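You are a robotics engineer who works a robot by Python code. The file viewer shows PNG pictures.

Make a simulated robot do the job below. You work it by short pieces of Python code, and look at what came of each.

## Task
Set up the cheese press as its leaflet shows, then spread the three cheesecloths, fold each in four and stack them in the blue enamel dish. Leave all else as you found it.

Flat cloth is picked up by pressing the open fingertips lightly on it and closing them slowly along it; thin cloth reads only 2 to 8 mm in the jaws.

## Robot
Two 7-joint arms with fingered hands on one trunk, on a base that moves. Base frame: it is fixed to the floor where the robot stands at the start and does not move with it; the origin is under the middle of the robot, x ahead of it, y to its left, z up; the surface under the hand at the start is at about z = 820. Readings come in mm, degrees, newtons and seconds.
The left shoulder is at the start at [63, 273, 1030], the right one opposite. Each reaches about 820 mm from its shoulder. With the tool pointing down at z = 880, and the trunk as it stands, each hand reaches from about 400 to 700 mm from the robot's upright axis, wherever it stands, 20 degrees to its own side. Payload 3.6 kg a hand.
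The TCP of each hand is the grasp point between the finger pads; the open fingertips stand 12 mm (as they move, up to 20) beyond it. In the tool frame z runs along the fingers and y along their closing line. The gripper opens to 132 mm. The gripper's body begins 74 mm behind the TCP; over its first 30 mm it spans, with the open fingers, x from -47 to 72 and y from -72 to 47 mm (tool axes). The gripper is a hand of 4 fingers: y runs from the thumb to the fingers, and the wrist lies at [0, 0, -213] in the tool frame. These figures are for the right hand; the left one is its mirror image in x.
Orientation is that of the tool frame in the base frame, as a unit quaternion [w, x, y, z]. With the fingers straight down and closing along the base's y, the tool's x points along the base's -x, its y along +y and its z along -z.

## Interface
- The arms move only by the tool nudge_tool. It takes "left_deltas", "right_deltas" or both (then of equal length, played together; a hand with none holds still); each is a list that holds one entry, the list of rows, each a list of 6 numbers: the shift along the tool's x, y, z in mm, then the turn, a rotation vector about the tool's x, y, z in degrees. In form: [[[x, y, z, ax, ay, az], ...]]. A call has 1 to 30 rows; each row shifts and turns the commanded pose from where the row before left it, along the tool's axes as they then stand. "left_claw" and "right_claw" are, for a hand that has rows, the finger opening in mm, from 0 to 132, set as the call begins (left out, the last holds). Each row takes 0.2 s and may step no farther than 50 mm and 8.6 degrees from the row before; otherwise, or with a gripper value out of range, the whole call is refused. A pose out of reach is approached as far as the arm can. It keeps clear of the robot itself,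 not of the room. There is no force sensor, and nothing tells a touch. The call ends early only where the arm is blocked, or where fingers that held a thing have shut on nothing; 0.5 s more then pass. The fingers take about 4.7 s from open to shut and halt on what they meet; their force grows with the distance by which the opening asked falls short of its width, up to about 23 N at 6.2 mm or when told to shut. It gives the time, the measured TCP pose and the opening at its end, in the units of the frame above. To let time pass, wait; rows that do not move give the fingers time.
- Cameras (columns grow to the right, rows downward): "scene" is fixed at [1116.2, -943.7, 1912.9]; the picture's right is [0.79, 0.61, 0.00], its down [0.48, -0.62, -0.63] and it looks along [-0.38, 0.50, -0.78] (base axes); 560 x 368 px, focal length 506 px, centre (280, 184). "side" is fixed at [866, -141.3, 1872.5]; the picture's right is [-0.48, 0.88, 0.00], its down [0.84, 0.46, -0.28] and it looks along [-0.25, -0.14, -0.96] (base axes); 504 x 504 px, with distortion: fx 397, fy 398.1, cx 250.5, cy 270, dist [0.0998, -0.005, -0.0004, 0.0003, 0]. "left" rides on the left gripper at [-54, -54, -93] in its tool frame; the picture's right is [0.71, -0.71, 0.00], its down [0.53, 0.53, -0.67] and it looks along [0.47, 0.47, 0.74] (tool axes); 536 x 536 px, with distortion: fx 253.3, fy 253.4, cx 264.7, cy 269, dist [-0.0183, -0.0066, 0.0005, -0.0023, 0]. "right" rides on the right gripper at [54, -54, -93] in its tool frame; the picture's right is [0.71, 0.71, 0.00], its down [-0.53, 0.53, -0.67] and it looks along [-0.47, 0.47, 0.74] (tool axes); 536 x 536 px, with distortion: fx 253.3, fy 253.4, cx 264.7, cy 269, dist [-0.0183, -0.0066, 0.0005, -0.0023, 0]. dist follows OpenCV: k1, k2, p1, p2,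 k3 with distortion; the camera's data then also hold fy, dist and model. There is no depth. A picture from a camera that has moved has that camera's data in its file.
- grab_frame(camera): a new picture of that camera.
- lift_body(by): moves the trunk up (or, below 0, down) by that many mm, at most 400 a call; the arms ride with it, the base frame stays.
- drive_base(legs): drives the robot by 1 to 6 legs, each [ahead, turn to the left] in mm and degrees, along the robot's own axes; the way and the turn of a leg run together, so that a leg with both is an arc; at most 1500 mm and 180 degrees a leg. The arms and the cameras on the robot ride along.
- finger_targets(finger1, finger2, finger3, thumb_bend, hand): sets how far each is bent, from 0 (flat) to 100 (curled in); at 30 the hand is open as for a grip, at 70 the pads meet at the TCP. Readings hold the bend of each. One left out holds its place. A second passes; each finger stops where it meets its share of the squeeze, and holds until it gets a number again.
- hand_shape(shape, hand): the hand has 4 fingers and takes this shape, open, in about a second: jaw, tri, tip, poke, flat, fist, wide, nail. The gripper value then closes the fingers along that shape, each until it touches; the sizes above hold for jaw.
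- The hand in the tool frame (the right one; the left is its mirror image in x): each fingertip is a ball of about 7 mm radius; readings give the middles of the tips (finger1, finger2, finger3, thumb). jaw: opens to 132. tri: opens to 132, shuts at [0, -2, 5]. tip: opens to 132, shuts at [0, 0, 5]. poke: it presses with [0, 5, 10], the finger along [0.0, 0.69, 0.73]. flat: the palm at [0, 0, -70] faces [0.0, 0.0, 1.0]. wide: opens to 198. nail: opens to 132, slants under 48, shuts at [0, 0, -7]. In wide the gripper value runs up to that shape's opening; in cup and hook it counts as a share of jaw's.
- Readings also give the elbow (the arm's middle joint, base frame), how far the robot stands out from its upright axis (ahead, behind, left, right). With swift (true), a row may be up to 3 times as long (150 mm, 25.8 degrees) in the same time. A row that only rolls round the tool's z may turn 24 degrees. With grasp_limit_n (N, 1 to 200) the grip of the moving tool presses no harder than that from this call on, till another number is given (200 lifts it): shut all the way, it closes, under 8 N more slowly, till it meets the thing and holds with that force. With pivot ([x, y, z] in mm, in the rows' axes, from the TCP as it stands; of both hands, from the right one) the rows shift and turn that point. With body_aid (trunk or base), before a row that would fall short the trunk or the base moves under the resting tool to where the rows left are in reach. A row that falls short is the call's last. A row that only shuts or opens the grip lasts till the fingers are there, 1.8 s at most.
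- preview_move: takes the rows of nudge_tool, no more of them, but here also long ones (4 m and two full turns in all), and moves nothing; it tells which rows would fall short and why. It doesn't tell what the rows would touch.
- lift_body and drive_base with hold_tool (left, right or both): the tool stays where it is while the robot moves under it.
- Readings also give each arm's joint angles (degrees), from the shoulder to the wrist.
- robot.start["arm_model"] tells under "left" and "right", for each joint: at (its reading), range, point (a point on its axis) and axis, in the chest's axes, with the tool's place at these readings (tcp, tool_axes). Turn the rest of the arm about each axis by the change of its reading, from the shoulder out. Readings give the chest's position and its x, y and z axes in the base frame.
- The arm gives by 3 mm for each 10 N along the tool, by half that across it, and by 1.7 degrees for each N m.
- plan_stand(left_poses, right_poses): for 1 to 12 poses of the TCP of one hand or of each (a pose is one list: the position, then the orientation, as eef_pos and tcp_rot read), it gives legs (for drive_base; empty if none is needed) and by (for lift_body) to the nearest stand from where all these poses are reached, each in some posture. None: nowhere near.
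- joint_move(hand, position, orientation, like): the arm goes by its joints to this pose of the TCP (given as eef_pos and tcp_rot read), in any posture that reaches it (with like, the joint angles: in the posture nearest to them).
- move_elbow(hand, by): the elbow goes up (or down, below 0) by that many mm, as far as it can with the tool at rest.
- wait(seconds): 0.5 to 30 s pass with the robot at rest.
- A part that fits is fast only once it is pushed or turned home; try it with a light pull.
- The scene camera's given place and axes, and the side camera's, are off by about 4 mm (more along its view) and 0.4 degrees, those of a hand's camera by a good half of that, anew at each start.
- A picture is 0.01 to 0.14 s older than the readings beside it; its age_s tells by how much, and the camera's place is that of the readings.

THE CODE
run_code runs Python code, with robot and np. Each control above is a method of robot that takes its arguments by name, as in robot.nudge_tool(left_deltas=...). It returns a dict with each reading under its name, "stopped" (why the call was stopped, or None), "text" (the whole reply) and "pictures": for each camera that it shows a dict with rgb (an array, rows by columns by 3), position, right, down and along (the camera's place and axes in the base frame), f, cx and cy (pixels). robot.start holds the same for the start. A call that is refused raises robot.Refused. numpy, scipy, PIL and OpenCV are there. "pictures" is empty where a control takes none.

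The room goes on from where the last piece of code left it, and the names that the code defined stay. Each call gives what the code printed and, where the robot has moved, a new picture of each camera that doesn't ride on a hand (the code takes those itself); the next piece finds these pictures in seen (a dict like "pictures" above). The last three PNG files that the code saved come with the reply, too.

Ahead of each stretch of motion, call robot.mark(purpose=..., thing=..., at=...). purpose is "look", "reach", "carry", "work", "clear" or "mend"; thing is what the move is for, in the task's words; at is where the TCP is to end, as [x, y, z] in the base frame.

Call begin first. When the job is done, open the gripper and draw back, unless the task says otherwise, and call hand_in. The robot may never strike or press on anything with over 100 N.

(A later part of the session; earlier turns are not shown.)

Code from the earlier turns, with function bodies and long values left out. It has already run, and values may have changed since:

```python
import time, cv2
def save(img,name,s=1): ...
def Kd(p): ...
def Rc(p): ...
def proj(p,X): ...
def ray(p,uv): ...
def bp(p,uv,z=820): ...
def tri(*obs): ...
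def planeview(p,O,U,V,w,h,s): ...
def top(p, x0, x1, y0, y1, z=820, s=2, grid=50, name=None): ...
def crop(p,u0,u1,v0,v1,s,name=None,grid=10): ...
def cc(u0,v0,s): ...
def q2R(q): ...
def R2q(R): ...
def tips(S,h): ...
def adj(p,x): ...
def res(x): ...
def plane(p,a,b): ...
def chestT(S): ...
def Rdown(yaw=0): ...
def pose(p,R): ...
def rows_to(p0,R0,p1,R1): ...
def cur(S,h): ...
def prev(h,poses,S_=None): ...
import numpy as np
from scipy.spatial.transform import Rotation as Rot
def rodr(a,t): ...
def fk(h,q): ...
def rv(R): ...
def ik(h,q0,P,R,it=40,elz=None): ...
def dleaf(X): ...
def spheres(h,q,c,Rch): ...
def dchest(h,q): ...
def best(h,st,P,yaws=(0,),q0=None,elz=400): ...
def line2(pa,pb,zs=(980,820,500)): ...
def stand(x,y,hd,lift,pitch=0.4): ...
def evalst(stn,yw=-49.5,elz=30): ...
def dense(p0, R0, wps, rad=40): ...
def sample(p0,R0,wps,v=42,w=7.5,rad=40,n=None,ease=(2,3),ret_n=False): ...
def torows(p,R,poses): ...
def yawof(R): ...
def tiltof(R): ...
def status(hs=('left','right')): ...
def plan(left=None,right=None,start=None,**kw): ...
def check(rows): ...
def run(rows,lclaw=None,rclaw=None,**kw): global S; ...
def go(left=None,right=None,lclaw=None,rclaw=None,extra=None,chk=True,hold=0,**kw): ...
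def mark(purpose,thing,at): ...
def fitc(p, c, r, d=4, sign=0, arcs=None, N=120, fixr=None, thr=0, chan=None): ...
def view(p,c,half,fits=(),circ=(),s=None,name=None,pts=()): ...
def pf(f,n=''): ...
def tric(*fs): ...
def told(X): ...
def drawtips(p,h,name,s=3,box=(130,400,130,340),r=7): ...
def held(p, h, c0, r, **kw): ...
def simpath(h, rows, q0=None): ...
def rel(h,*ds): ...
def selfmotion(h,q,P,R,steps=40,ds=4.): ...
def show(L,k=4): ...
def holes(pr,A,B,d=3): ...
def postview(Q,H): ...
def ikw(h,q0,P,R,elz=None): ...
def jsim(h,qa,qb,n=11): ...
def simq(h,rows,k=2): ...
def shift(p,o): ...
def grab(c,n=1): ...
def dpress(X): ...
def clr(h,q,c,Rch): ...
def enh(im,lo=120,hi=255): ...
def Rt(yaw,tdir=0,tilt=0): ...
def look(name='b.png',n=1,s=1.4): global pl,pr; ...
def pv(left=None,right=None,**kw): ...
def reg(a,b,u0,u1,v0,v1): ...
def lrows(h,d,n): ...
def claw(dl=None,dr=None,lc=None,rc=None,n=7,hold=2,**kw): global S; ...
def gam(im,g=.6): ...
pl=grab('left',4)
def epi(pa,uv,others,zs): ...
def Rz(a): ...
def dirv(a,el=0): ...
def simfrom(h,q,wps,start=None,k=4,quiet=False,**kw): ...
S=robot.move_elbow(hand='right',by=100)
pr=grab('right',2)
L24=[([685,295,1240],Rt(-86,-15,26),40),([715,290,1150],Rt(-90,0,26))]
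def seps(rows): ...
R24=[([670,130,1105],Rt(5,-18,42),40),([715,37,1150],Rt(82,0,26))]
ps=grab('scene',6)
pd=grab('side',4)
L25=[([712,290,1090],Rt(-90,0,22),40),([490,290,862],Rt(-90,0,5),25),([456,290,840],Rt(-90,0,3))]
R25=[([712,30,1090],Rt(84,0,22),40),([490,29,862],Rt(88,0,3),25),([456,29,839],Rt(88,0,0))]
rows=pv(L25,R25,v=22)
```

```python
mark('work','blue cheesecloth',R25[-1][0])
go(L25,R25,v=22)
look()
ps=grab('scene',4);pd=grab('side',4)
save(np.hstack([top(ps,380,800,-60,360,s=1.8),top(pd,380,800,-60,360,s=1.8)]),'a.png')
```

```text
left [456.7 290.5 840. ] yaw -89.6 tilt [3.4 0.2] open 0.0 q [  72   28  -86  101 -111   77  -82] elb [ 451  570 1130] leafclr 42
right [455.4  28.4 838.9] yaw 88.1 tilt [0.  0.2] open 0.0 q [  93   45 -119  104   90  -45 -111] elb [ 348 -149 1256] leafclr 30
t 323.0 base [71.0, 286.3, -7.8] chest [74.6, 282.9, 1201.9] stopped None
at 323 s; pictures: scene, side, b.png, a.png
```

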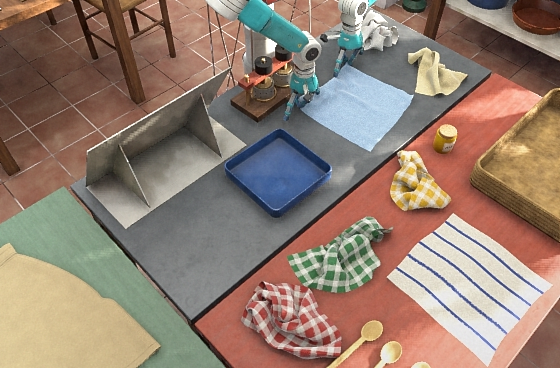

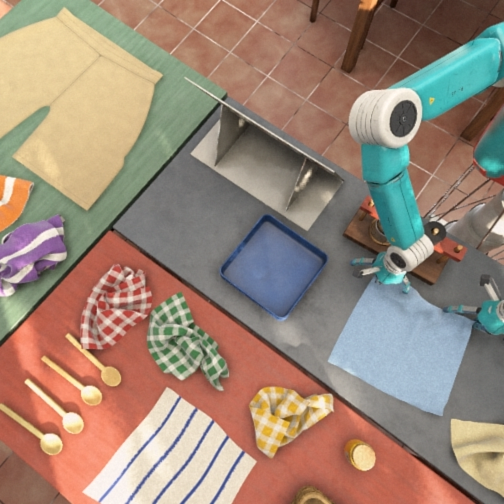

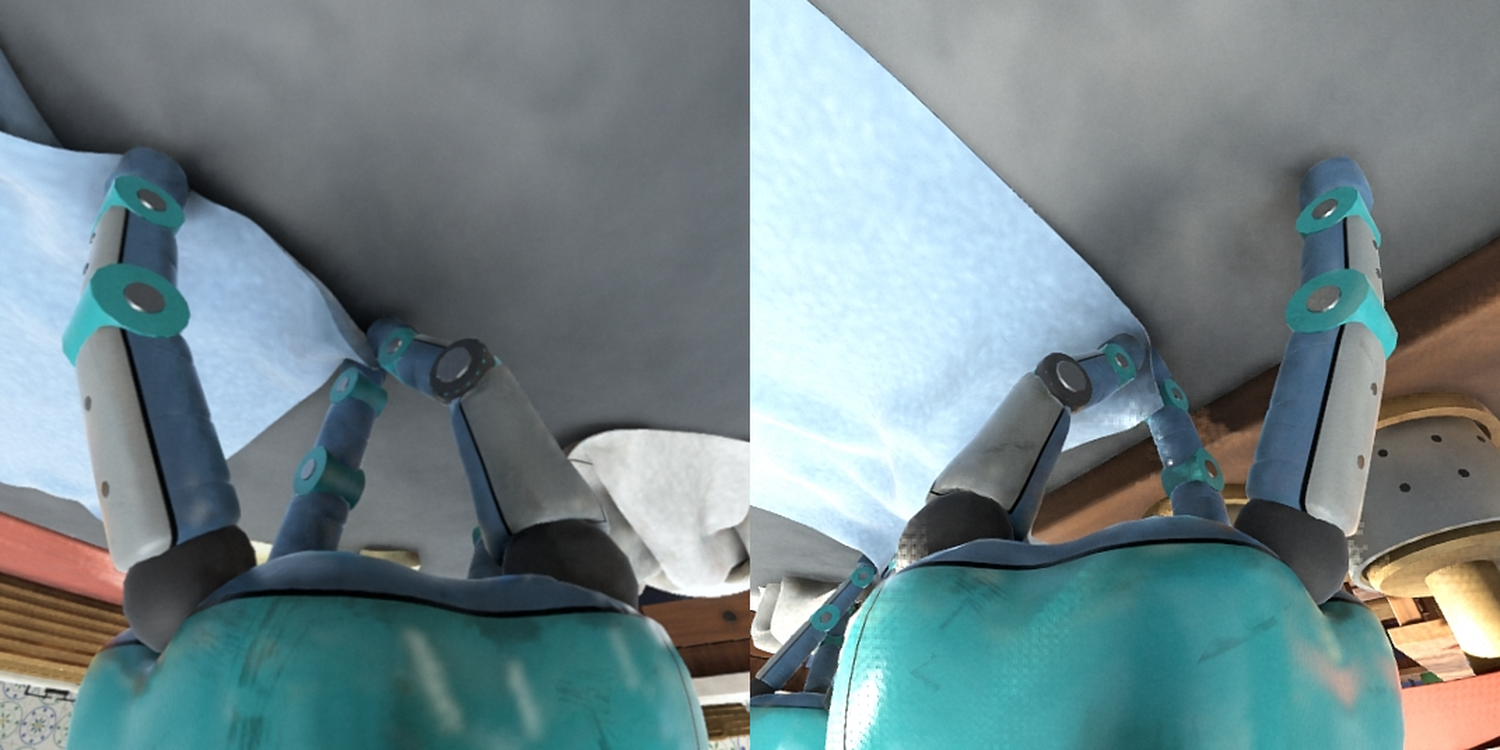

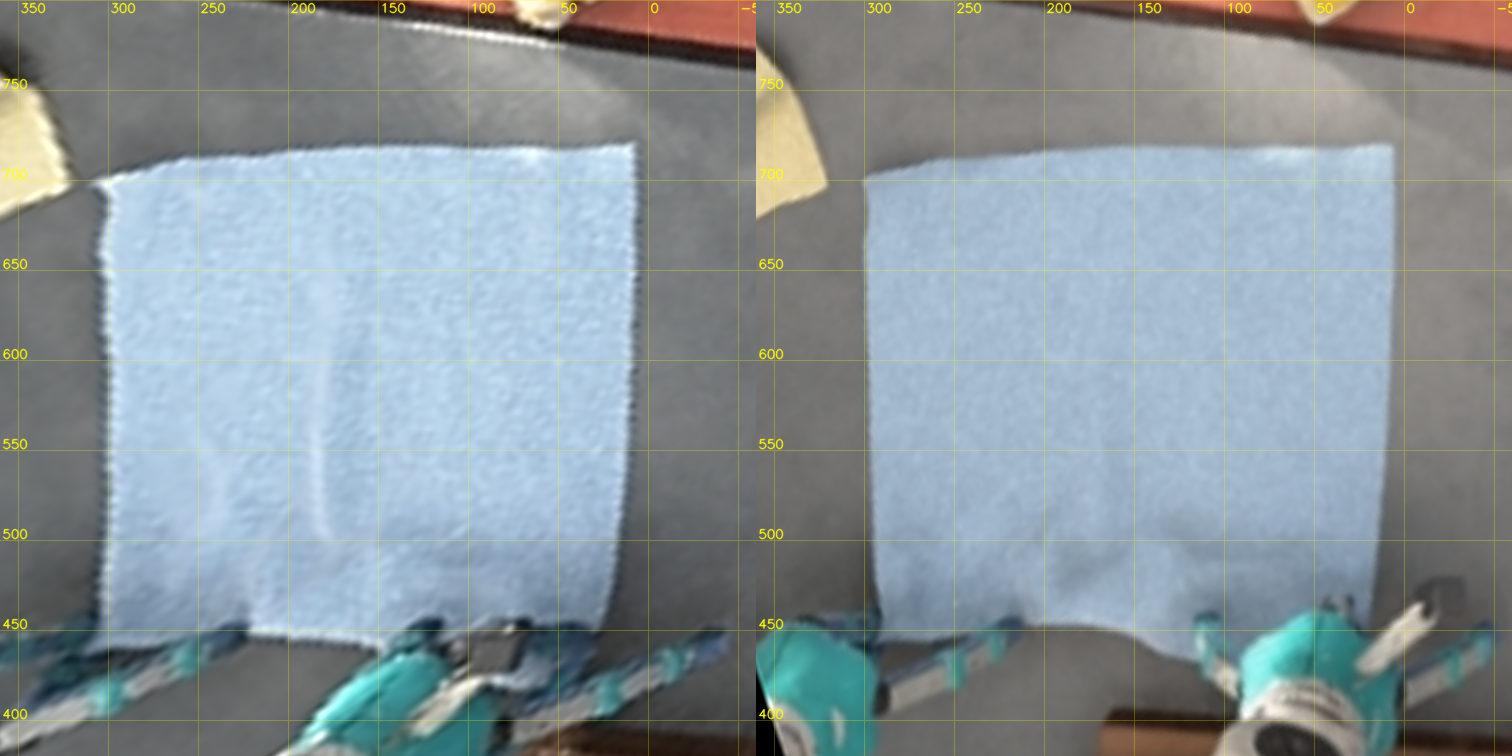

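```python
mark('clear','blue cheesecloth',[456,29,839])
claw([0,0,0],[0,0,0],44,44,n=1,hold=0)
L26=[([458,291,880],Rt(-90),22),([566,281,875],Rt(-90))]
R26=[([460,29,880],Rt(88),22),([574,29,875],Rt(88))]
rows=pv(L26,R26,v=30);simq('right',rows['right'],3)
mark('reach','blue cheesecloth',R26[-1][0])
go(L26,R26,v=30)
look()
ps=grab('scene',4);pd=grab('side',4)
save(np.hstack([top(ps,380,800,-60,360,s=1.8),top(pd,380,800,-60,360,s=1.8)]),'a.png')
save(np.hstack([top(pl,400,750,100,340,z=821,s=2.4,grid=25),top(pr,400,750,-30,210,z=821,s=2.4,grid=25)]),'c.png')
```

```text
left [456.2 290.5 839.6] yaw -89.6 tilt [3.3 0.1] open 44.5 q [  72   28  -86  101 -111   77  -82] elb [ 451  570 1130] leafclr 42
right [455.6  28.2 839.1] yaw 88.1 tilt [0.  0.2] open 43.8 q [  93   45 -119  104   90  -45 -111] elb [ 348 -150 1256] leafclr 30
t 324.3 base [71.0, 286.3, -7.8] chest [74.6, 282.8, 1201.9] stopped None
8 every row is in reach
[457  28 849] [  94   45 -119  105   91  -46 -112] [ 346 -151 1261] 32 0
[506  29 878] [  95   44 -115   94  101  -51 -123] [ 351 -141 1266] 81 0
[567  29 875] [  91   37 -111   76  107  -57 -136] [ 366 -115 1239] 95 0
[574  29 875] [  91   36 -110   73  108  -57 -137] [ 368 -111 1236] 93 0
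left [565.8 280.5 875.1] yaw -90.2 tilt [-0.2 -0.1] open 44.5 q [  77   24  -80   74  -98   78 -107] elb [ 457  541 1154] leafclr 122
right [574.3  29.8 874.9] yaw 87.7 tilt [-0.3  0.2] open 43.8 q [  91   36 -110   74  108  -58 -137] elb [ 368 -111 1237] leafclr 94
t 326.4 base [71.0, 286.3, -7.8] chest [74.7, 282.9, 1201.8] stopped None
at 326 s; pictures: scene, side, b.png, a.png, c.png
```

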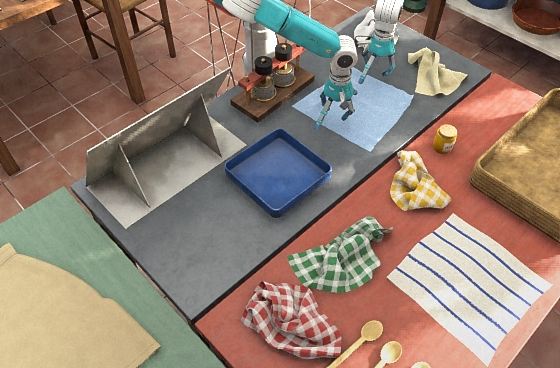

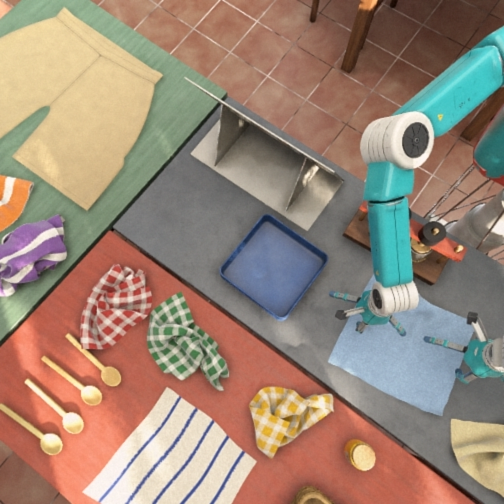

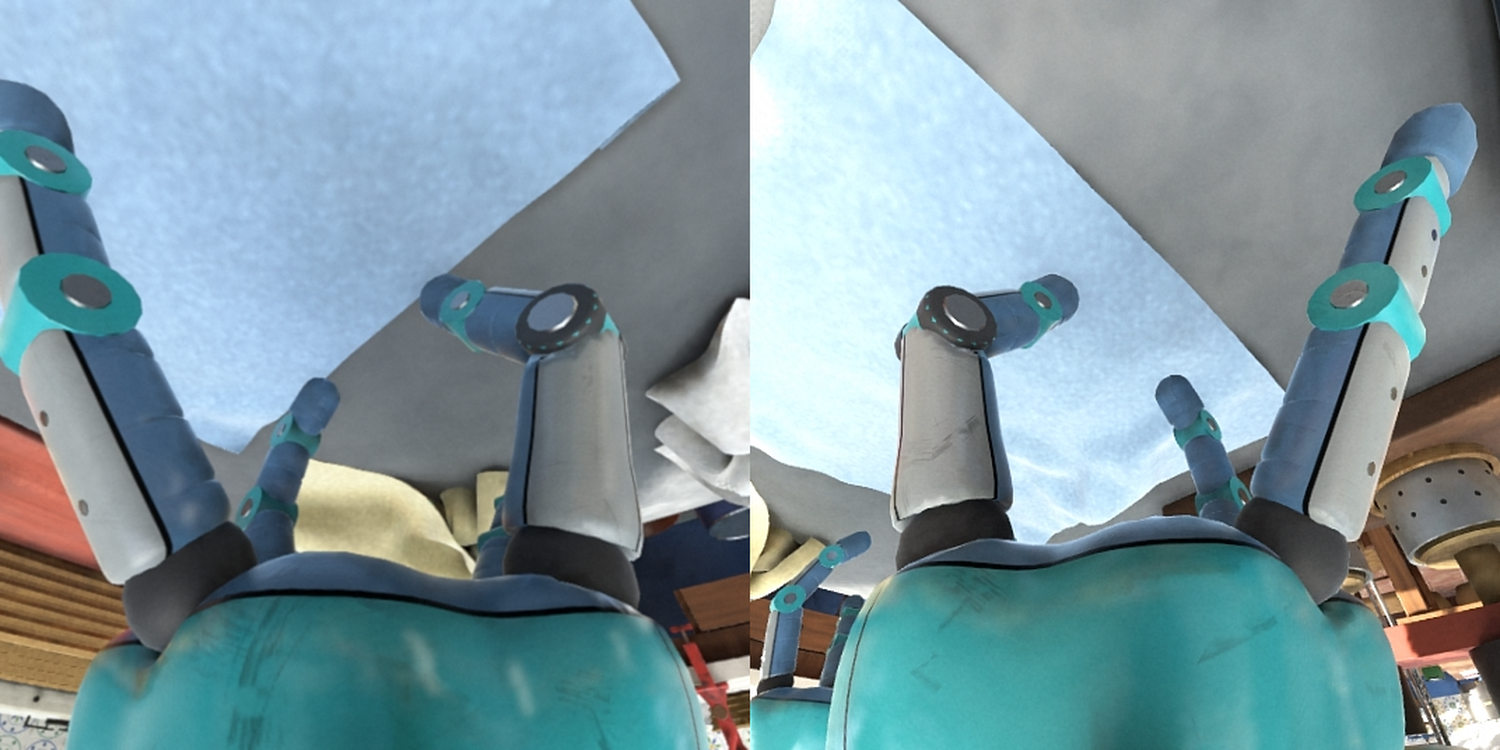

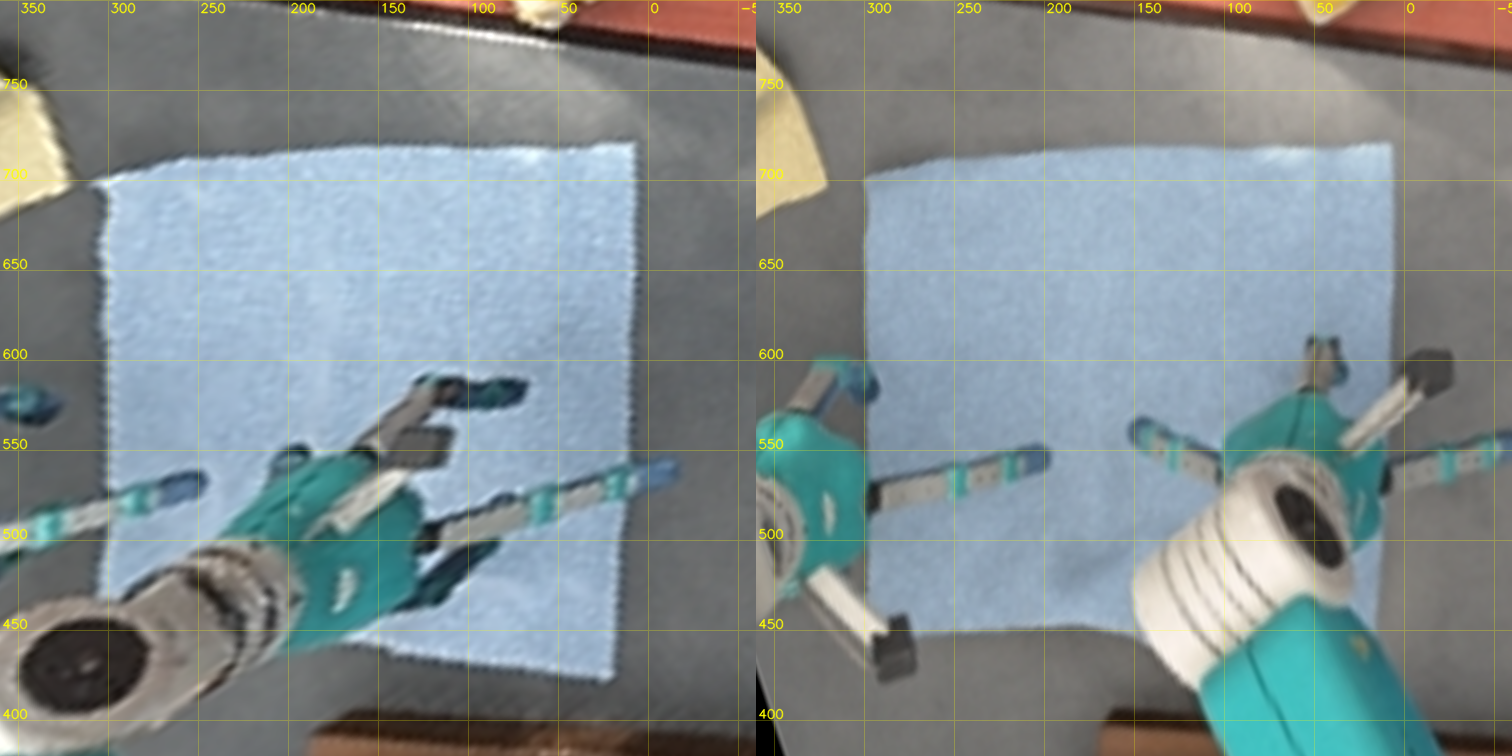

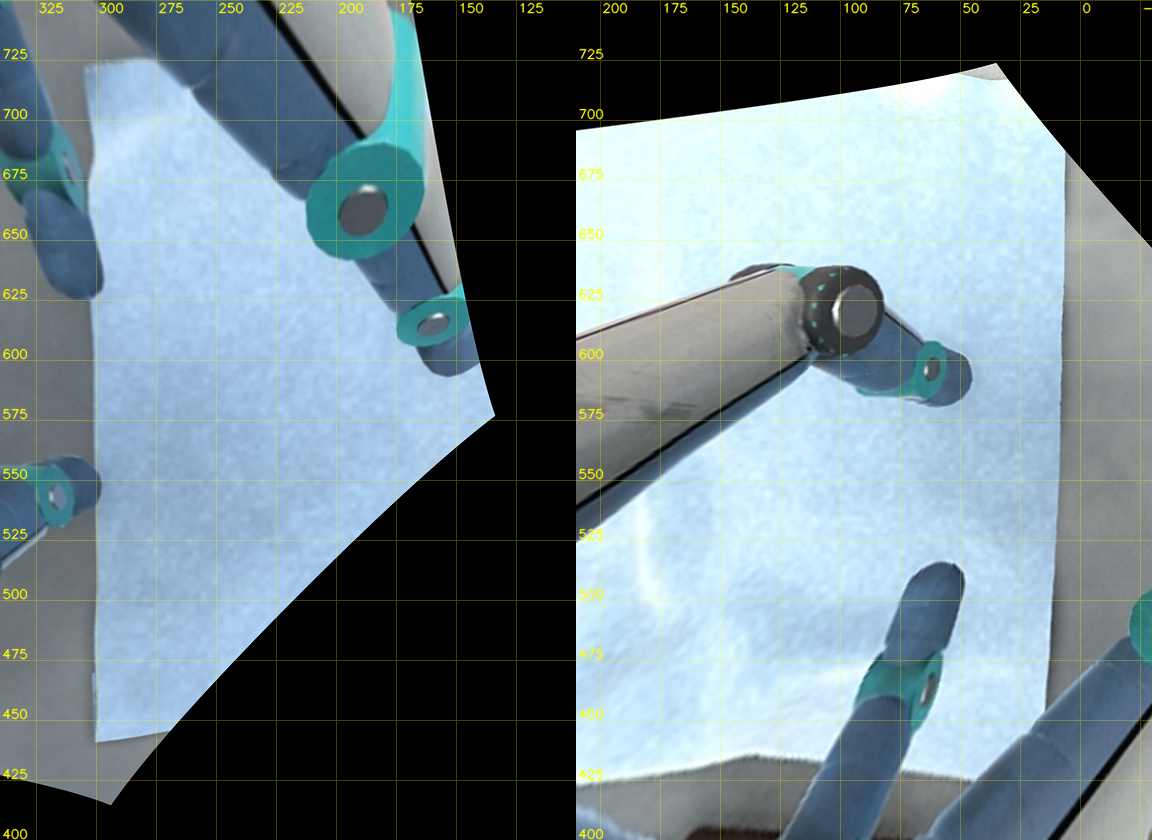

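```python
L27=[([561,281,850],Rt(-89),8),([561,281,831.5],Rt(-89))]
R27=[([570,30,850],Rt(89),8),([570,30,831],Rt(89))]
mark('reach','blue cheesecloth',R27[-1][0])
go(L27,R27,n=5)
pl=grab('left',1);pr=grab('right',1);save(np.hstack([pl['rgb'],pr['rgb']]),'c.png',1.2)
claw([0,0,0],[0,0,0],0,0,n=1,hold=0,grasp_limit_n=14)
look()
ps=grab('scene',4);pd=grab('side',4)
save(np.hstack([top(ps,380,800,-60,360,s=1.8),top(pd,380,800,-60,360,s=1.8)]),'a.png')
```

```text
left [562.  281.3 833.7] yaw -89.4 tilt [0.2 0.1] open 44.8 q [  74   22  -83   71 -101   74 -107] elb [ 450  535 1132] leafclr 118
right [569.9  30.2 832.9] yaw 89.4 tilt [ 0.4 -0.4] open 44.0 q [  87   33 -112   71  106  -54 -138] elb [ 371 -103 1211] leafclr 77
t 327.8 base [71.0, 286.3, -7.8] chest [74.1, 283.1, 1203.9] stopped None
left [560.7 280.5 834.8] yaw -89.4 tilt [0.2 0. ] open 6.7 q [  74   22  -83   71 -101   74 -107] elb [ 450  535 1132] leafclr 117
right [570.4  29.8 834.1] yaw 89.4 tilt [ 0.5 -0.3] open 0.0 q [  87   33 -112   71  106  -54 -138] elb [ 371 -103 1212] leafclr 77
t 330.5 base [71.0, 286.3, -7.8] chest [73.7, 283.1, 1203.8] stopped None
at 331 s; pictures: scene, side, c.png, b.png, a.png
```

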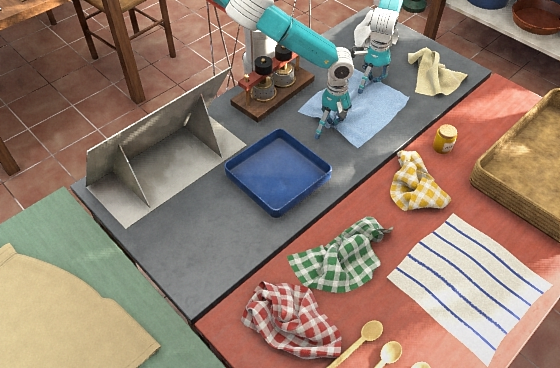

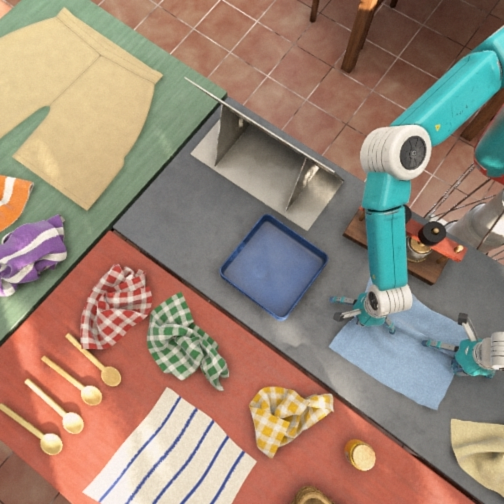

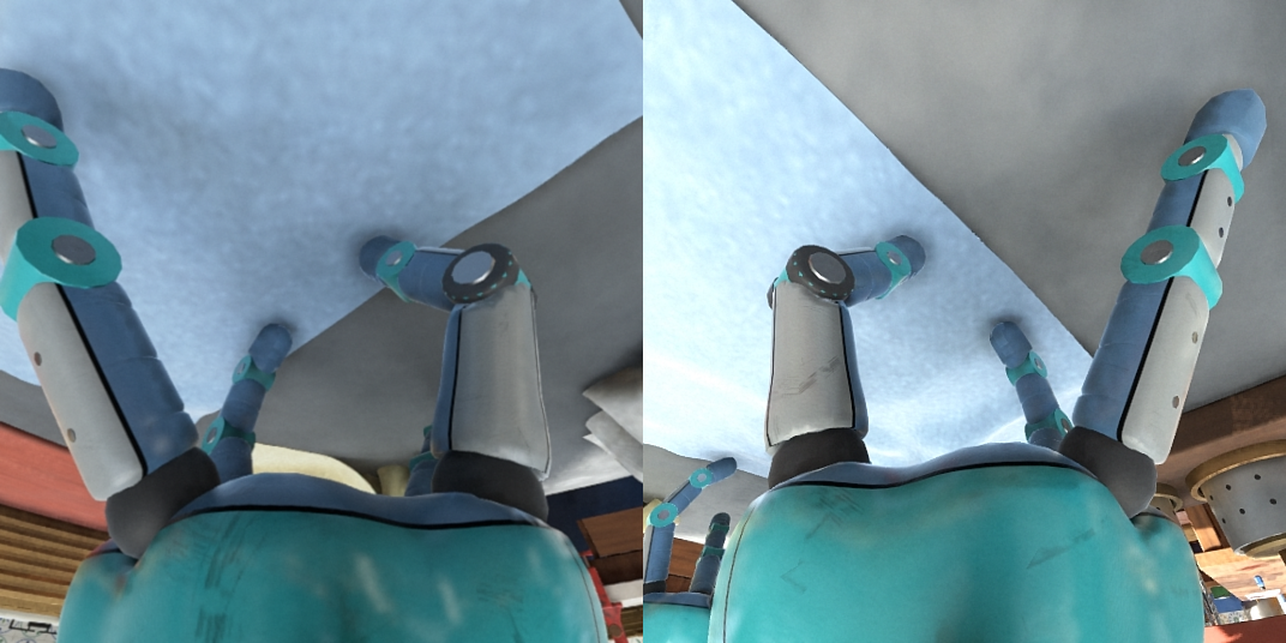

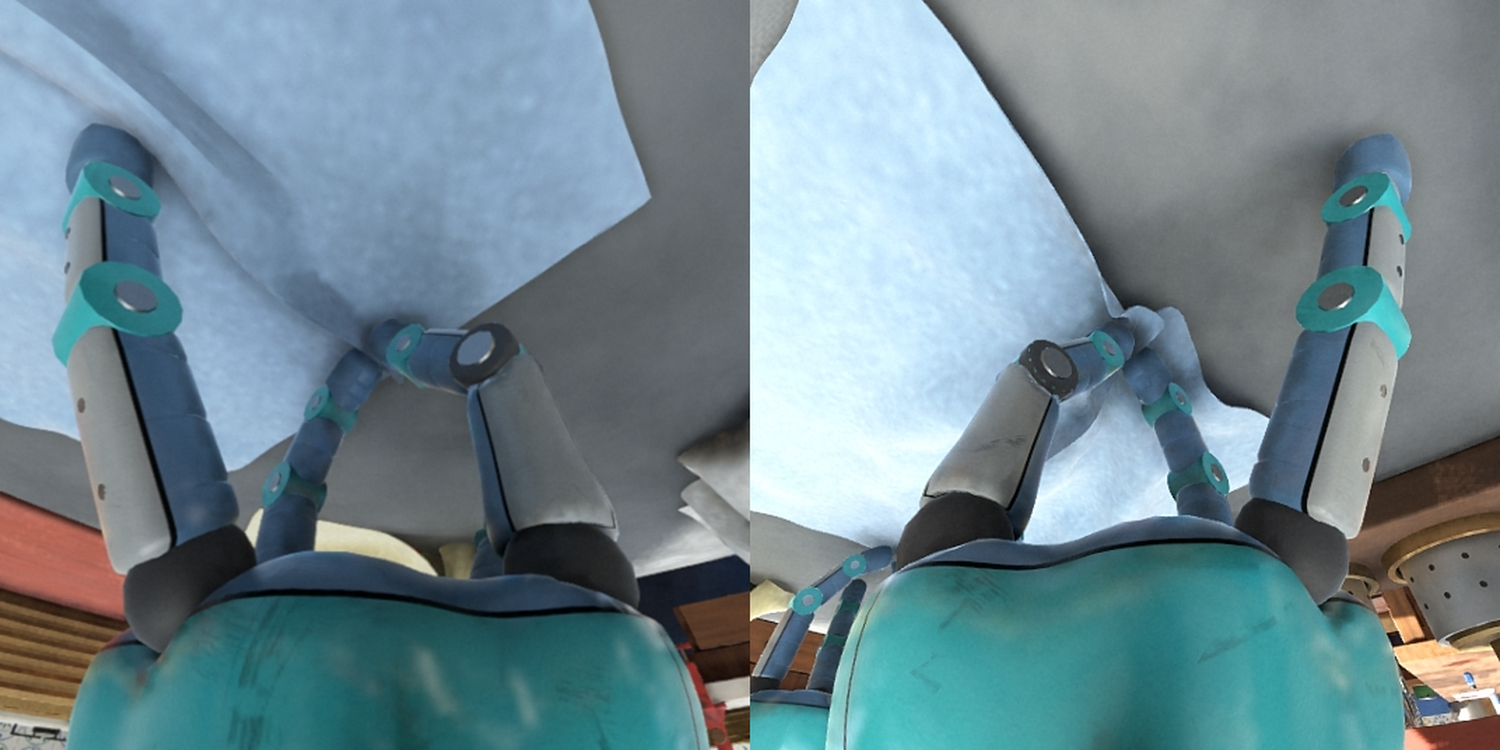

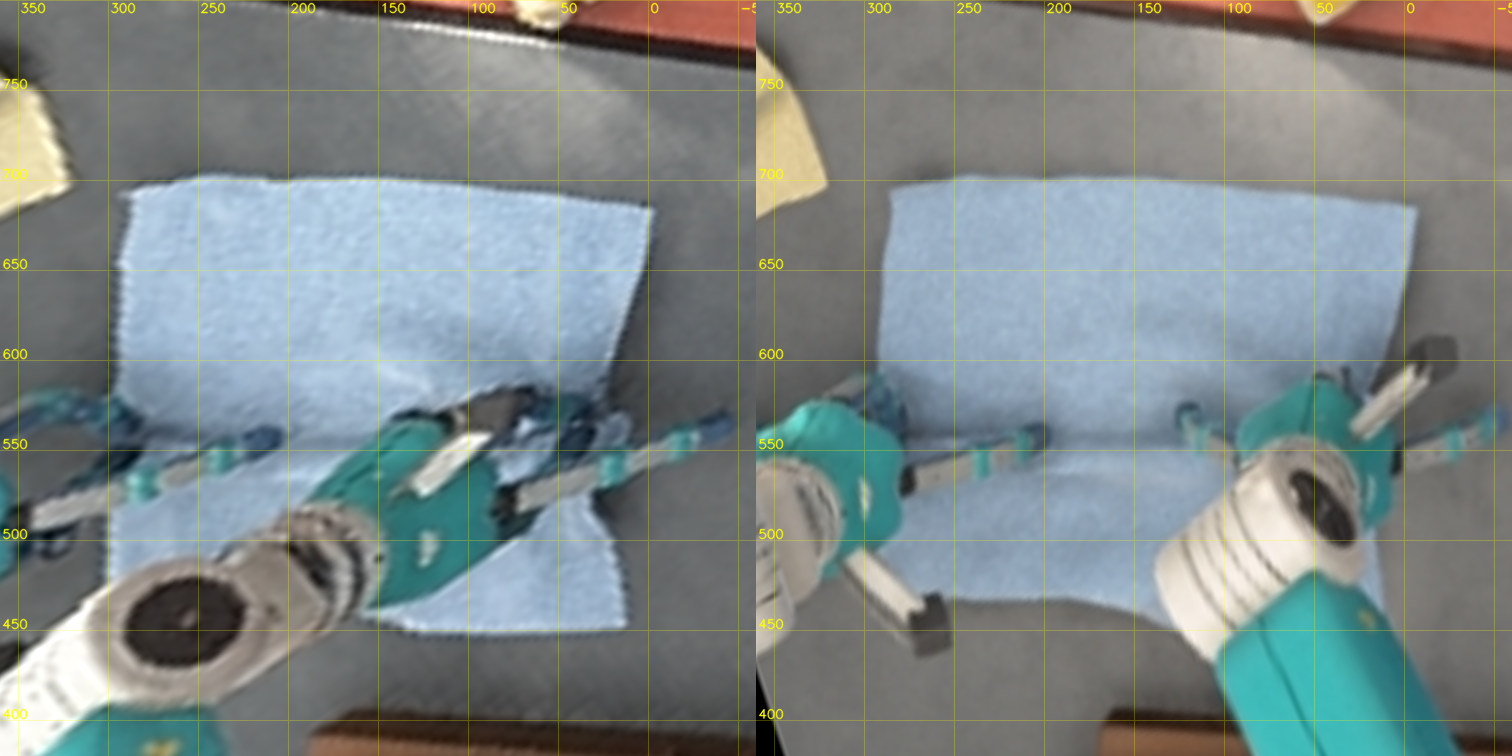

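```python
L28=[([566,281,900],Rt(-90),30),([632,281,1003],Rt(-90,0,12))]
R28=[([572,30,900],Rt(89),30),([632,30,1003],Rt(88,0,12))]
rows=pv(L28,R28,v=22);simq('right',rows['right'],4)
mark('work','blue cheesecloth',R28[-1][0])
go(L28,R28,v=22,hold=2)
look()
ps=grab('scene',6);pd=grab('side',4)
save(np.hstack([gam(crop(ps,330,450,20,140,6,grid=10),.8),cv2.resize(gam(crop(pd,324,504,270,450,4,grid=10),.8),(720,720))]),'a.png')
```

```text
11 every row is in reach
[571  30 842] [  88   34 -112   71  106  -54 -138] [ 370 -104 1216] 79 0
[583  30 919] [  95   39 -109   76  109  -59 -138] [ 363 -115 1264] 118 0
[623  30 988] [ 101   41 -108   75  108  -59 -137] [ 356 -115 1299] 151 0
[ 632   30 1003] [ 102   41 -107   74  107  -59 -137] [ 355 -114 1305] 158 0
left [633.2 281.8 999.7] yaw -89.7 tilt [11.8  0.3] open 6.7 q [  89   28  -77   74  -99   82 -108] elb [ 464  542 1228] leafclr 197
right [632.1  29.6 999.7] yaw 88.0 tilt [11.6  0. ] open 0.0 q [ 102   41 -107   75  108  -59 -137] elb [ 355 -114 1305] leafclr 157
t 333.4 base [71.0, 286.3, -7.8] chest [74.9, 283.1, 1203.0] stopped None
at 335 s; pictures: scene, side, b.png, a.png
```

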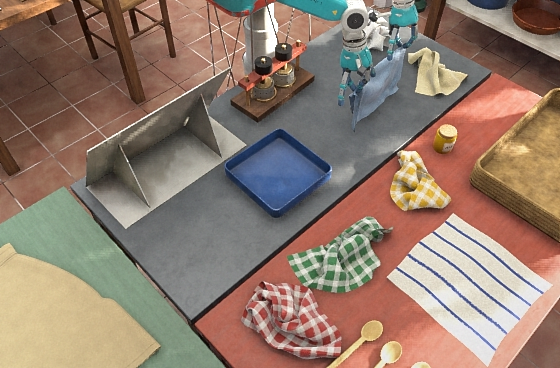

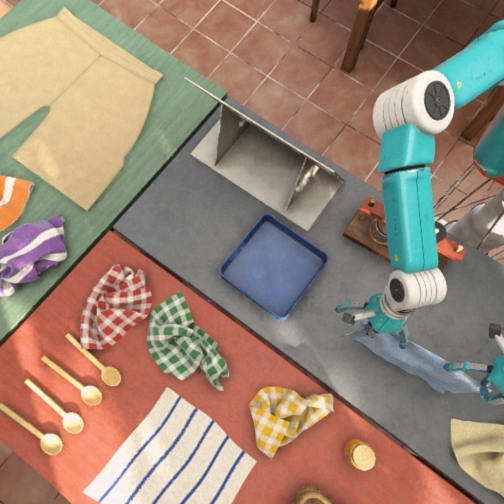

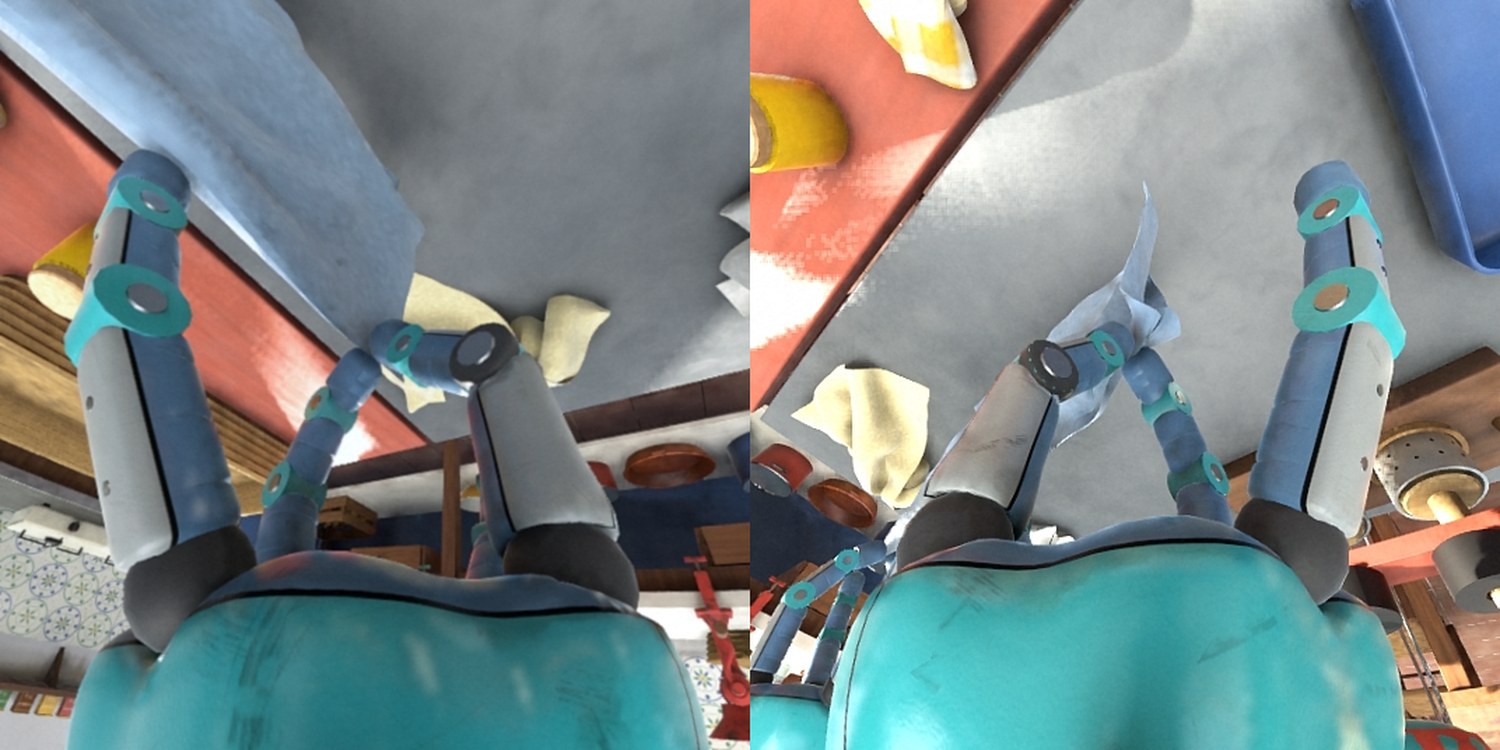

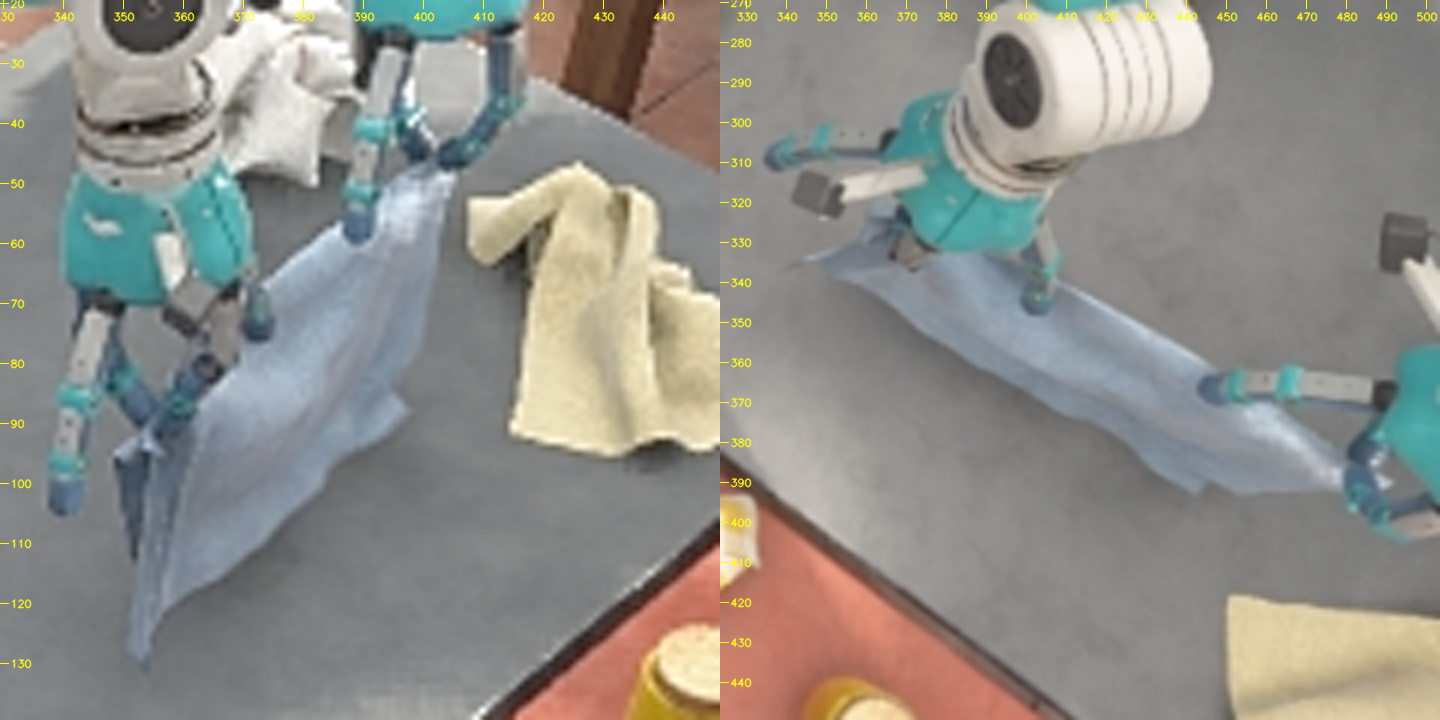

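```python
pl=grab('left',3);pr=grab('right',3)
save(gam(crop(pl,150,340,0,280,3.6,grid=10),.8),'a.png');save(gam(crop(pr,200,330,120,330,4.8,grid=10),.9),'b.png')
def bpx(p,uv,x):
    a=bp(p,uv,820);c=np.array(p['position']);return c+(a-c)*(x-c[0])/(a[0]-c[0])
for uv in ((193,0),(218,38),(285,130),(303,166),(296,195)): print(uv,[np.round(bpx(pl,uv,x)) for x in (620,630,640)])
print(tri((ps,(353,131)),(pd,(341,335.5)),(pr,(281.5,129))))
print(tri((ps,(397.7,88)),(pd,(443.5,392.5))))
```

```text
(193, 0) [array([620., 183., 875.]), array([630., 176., 839.]), array([640., 168., 802.])]
(218, 38) [array([620., 206., 887.]), array([630., 202., 853.]), array([640., 199., 819.])]
(285, 130) [array([620., 268., 904.]), array([630., 275., 873.]), array([640., 282., 842.])]
(303, 166) [array([620., 287., 923.]), array([630., 298., 896.]), array([640., 309., 868.])]
(296, 195) [array([620., 284., 960.]), array([630., 294., 939.]), array([640., 304., 918.])]
(array([660.28713236,   0.94404159, 874.21644611]), [array([ 0.6, -0.6]), array([-1.7,  1.6]), array([5.1, 5.6])])
(array([653.70368961, 276.75678597, 842.99277336]), [array([-0.1, -0. ]), array([-0. ,  0.2])])
at 335 s; pictures: a.png, b.png
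```

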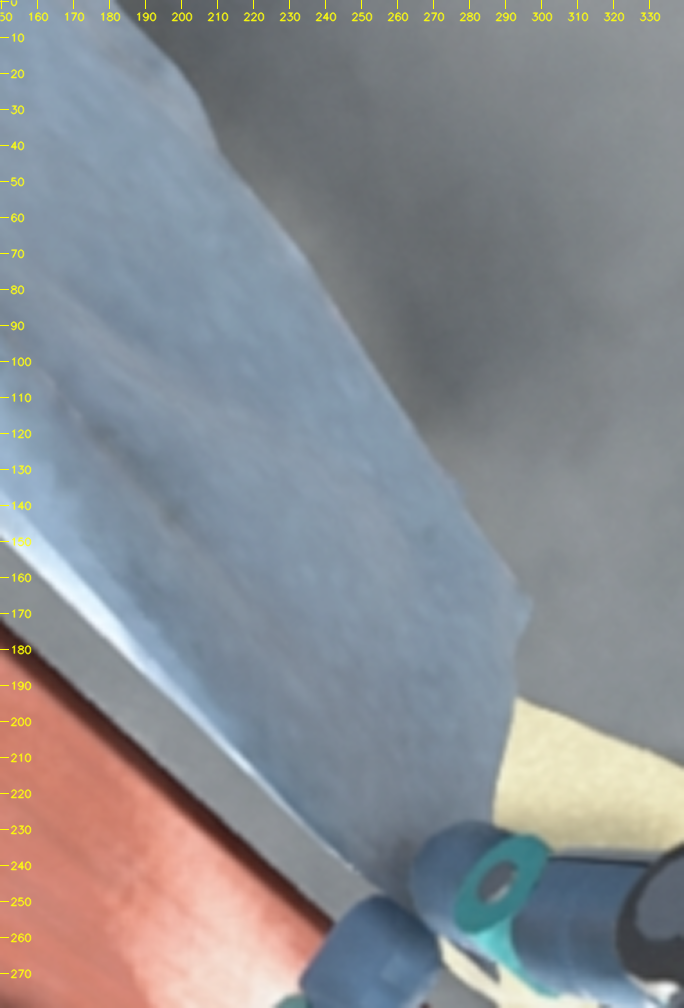

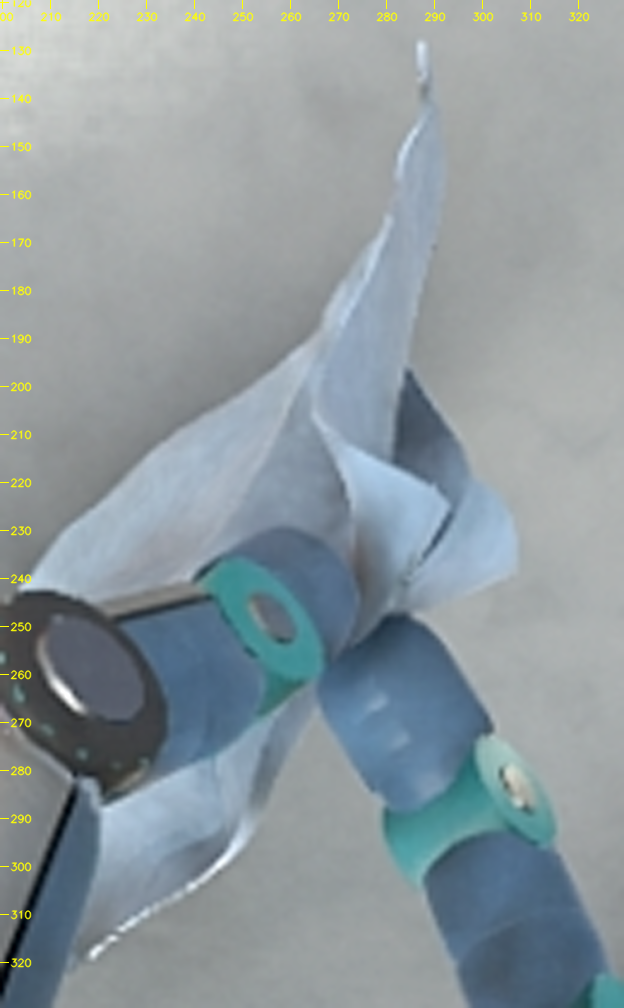

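```python
ps=grab('scene',12)
save(gam(crop(ps,338,378,80,138,16,grid=5),.7),'a.png')
for uv in ((307,232),(297,219),(290,207),(284.5,197)):
    print(uv);epi(pr,uv,(ps,pd),(995,980,960,940,920,900))
```

```text
(307, 232)
[626.   8. 995.] [[349.7, 92.0], [360.3, 318.6]]
[621.  12. 980.] [[348.4, 94.5], [361.4, 318.7]]
[614.  19. 960.] [[346.8, 97.7], [363.0, 318.7]]
[607.  25. 940.] [[345.2, 100.8], [364.4, 318.8]]
[600.  32. 920.] [[343.6, 103.9], [365.8, 318.9]]
[593.  38. 900.] [[342.1, 106.8], [367.2, 318.9]]
(297, 219)
[634.   7. 995.] [[352.0, 93.4], [358.4, 321.6]]
[630.  11. 980.] [[351.0, 96.1], [359.3, 322.0]]
[625.  18. 960.] [[349.7, 99.5], [360.6, 322.5]]
[619.  24. 940.] [[348.4, 102.9], [361.8, 323.0]]
[613.  30. 920.] [[347.2, 106.2], [362.9, 323.5]]
[608.  36. 900.] [[346.0, 109.3], [364.0, 323.9]]
(290, 207)
[641.   5. 995.] [[353.7, 94.7], [356.5, 323.8]]
[637.  10. 980.] [[352.9, 97.5], [357.3, 324.4]]
[633.  15. 960.] [[351.8, 101.2], [358.2, 325.3]]
[629.  21. 940.] [[350.8, 104.8], [359.2, 326.1]]
[624.  27. 920.] [[349.8, 108.2], [360.0, 326.9]]
[620.  33. 900.] [[348.9, 111.6], [360.9, 327.6]]
(284.5, 197)
[646.   4. 995.] [[354.9, 95.8], [355.0, 325.5]]
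[643.   8. 980.] [[354.3, 98.7], [355.6, 326.3]]
[640.  14. 960.] [[353.5, 102.6], [356.3, 327.4]]
[636.  19. 940.] [[352.7, 106.3], [357.0, 328.5]]
[633.  25. 920.] [[351.9, 109.9], [357.7, 329.5]]
[629.  31. 900.] [[351.1, 113.5], [358.3, 330.5]]
at 335 s; pictures: a.png
```

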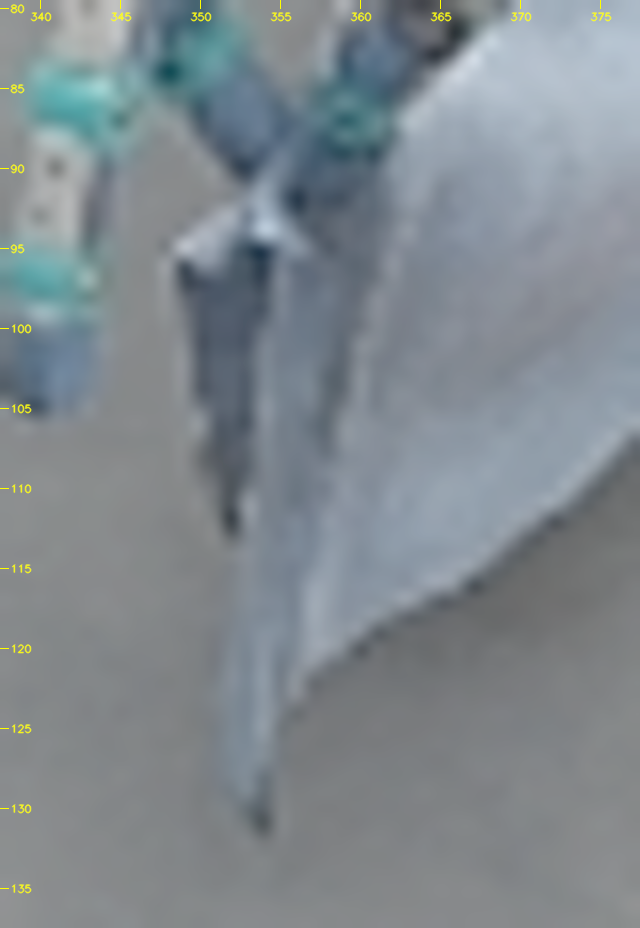

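```python
L29=[([622,283,972],Rt(-90,0,12),20),([520,283,862],Rt(-90,0,12),15),([488,283,845],Rt(-90,0,10))]
R29=[([624,28,972],Rt(88,0,12),20),([522,27,862],Rt(89,0,12),15),([492,27,845],Rt(90,0,10))]
rows=pv(L29,R29,v=20);simq('right',rows['right'],4);simq('left',rows['left'],20)
mark('work','blue cheesecloth',R29[-1][0])
go(L29,R29,v=20)
look()
ps=grab('scene',4);pd=grab('side',4)
save(np.hstack([top(ps,400,720,-40,340,s=2),top(pd,400,720,-40,340,s=2)]),'a.png')
```

```text
13 every row is in reach
[630  29 992] [ 102   41 -108   75  107  -58 -136] [ 357 -115 1301] 153 0
[588  28 933] [  99   43 -113   87   98  -49 -126] [ 352 -131 1290] 138 0
[534  27 875] [  97   44 -119   98   85  -42 -110] [ 351 -139 1276] 85 0
[492  27 845] [  95   44 -122  104   77  -40 -102] [ 351 -143 1264] 45 0
[630 282 993] [  88   28  -78   74  -99   82 -108] [ 464  543 1223] 191 0
[488 283 845] [  74   27  -88   98 -116   76  -81] [ 454  559 1140] 46 0
left [488.4 282.1 844.8] yaw -90.1 tilt [10.3  0.2] open 6.7 q [  74   26  -87   98 -117   77  -81] elb [ 453  559 1138] leafclr 45
right [492.7  27.2 844.5] yaw 90.1 tilt [10.5  0.1] open 0.0 q [  95   44 -122  105   76  -40 -102] elb [ 349 -145 1264] leafclr 44
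t 338.3 base [71.0, 286.3, -7.8] chest [74.7, 283.1, 1203.2] stopped None
at 338 s; pictures: scene, side, b.png, a.png
```

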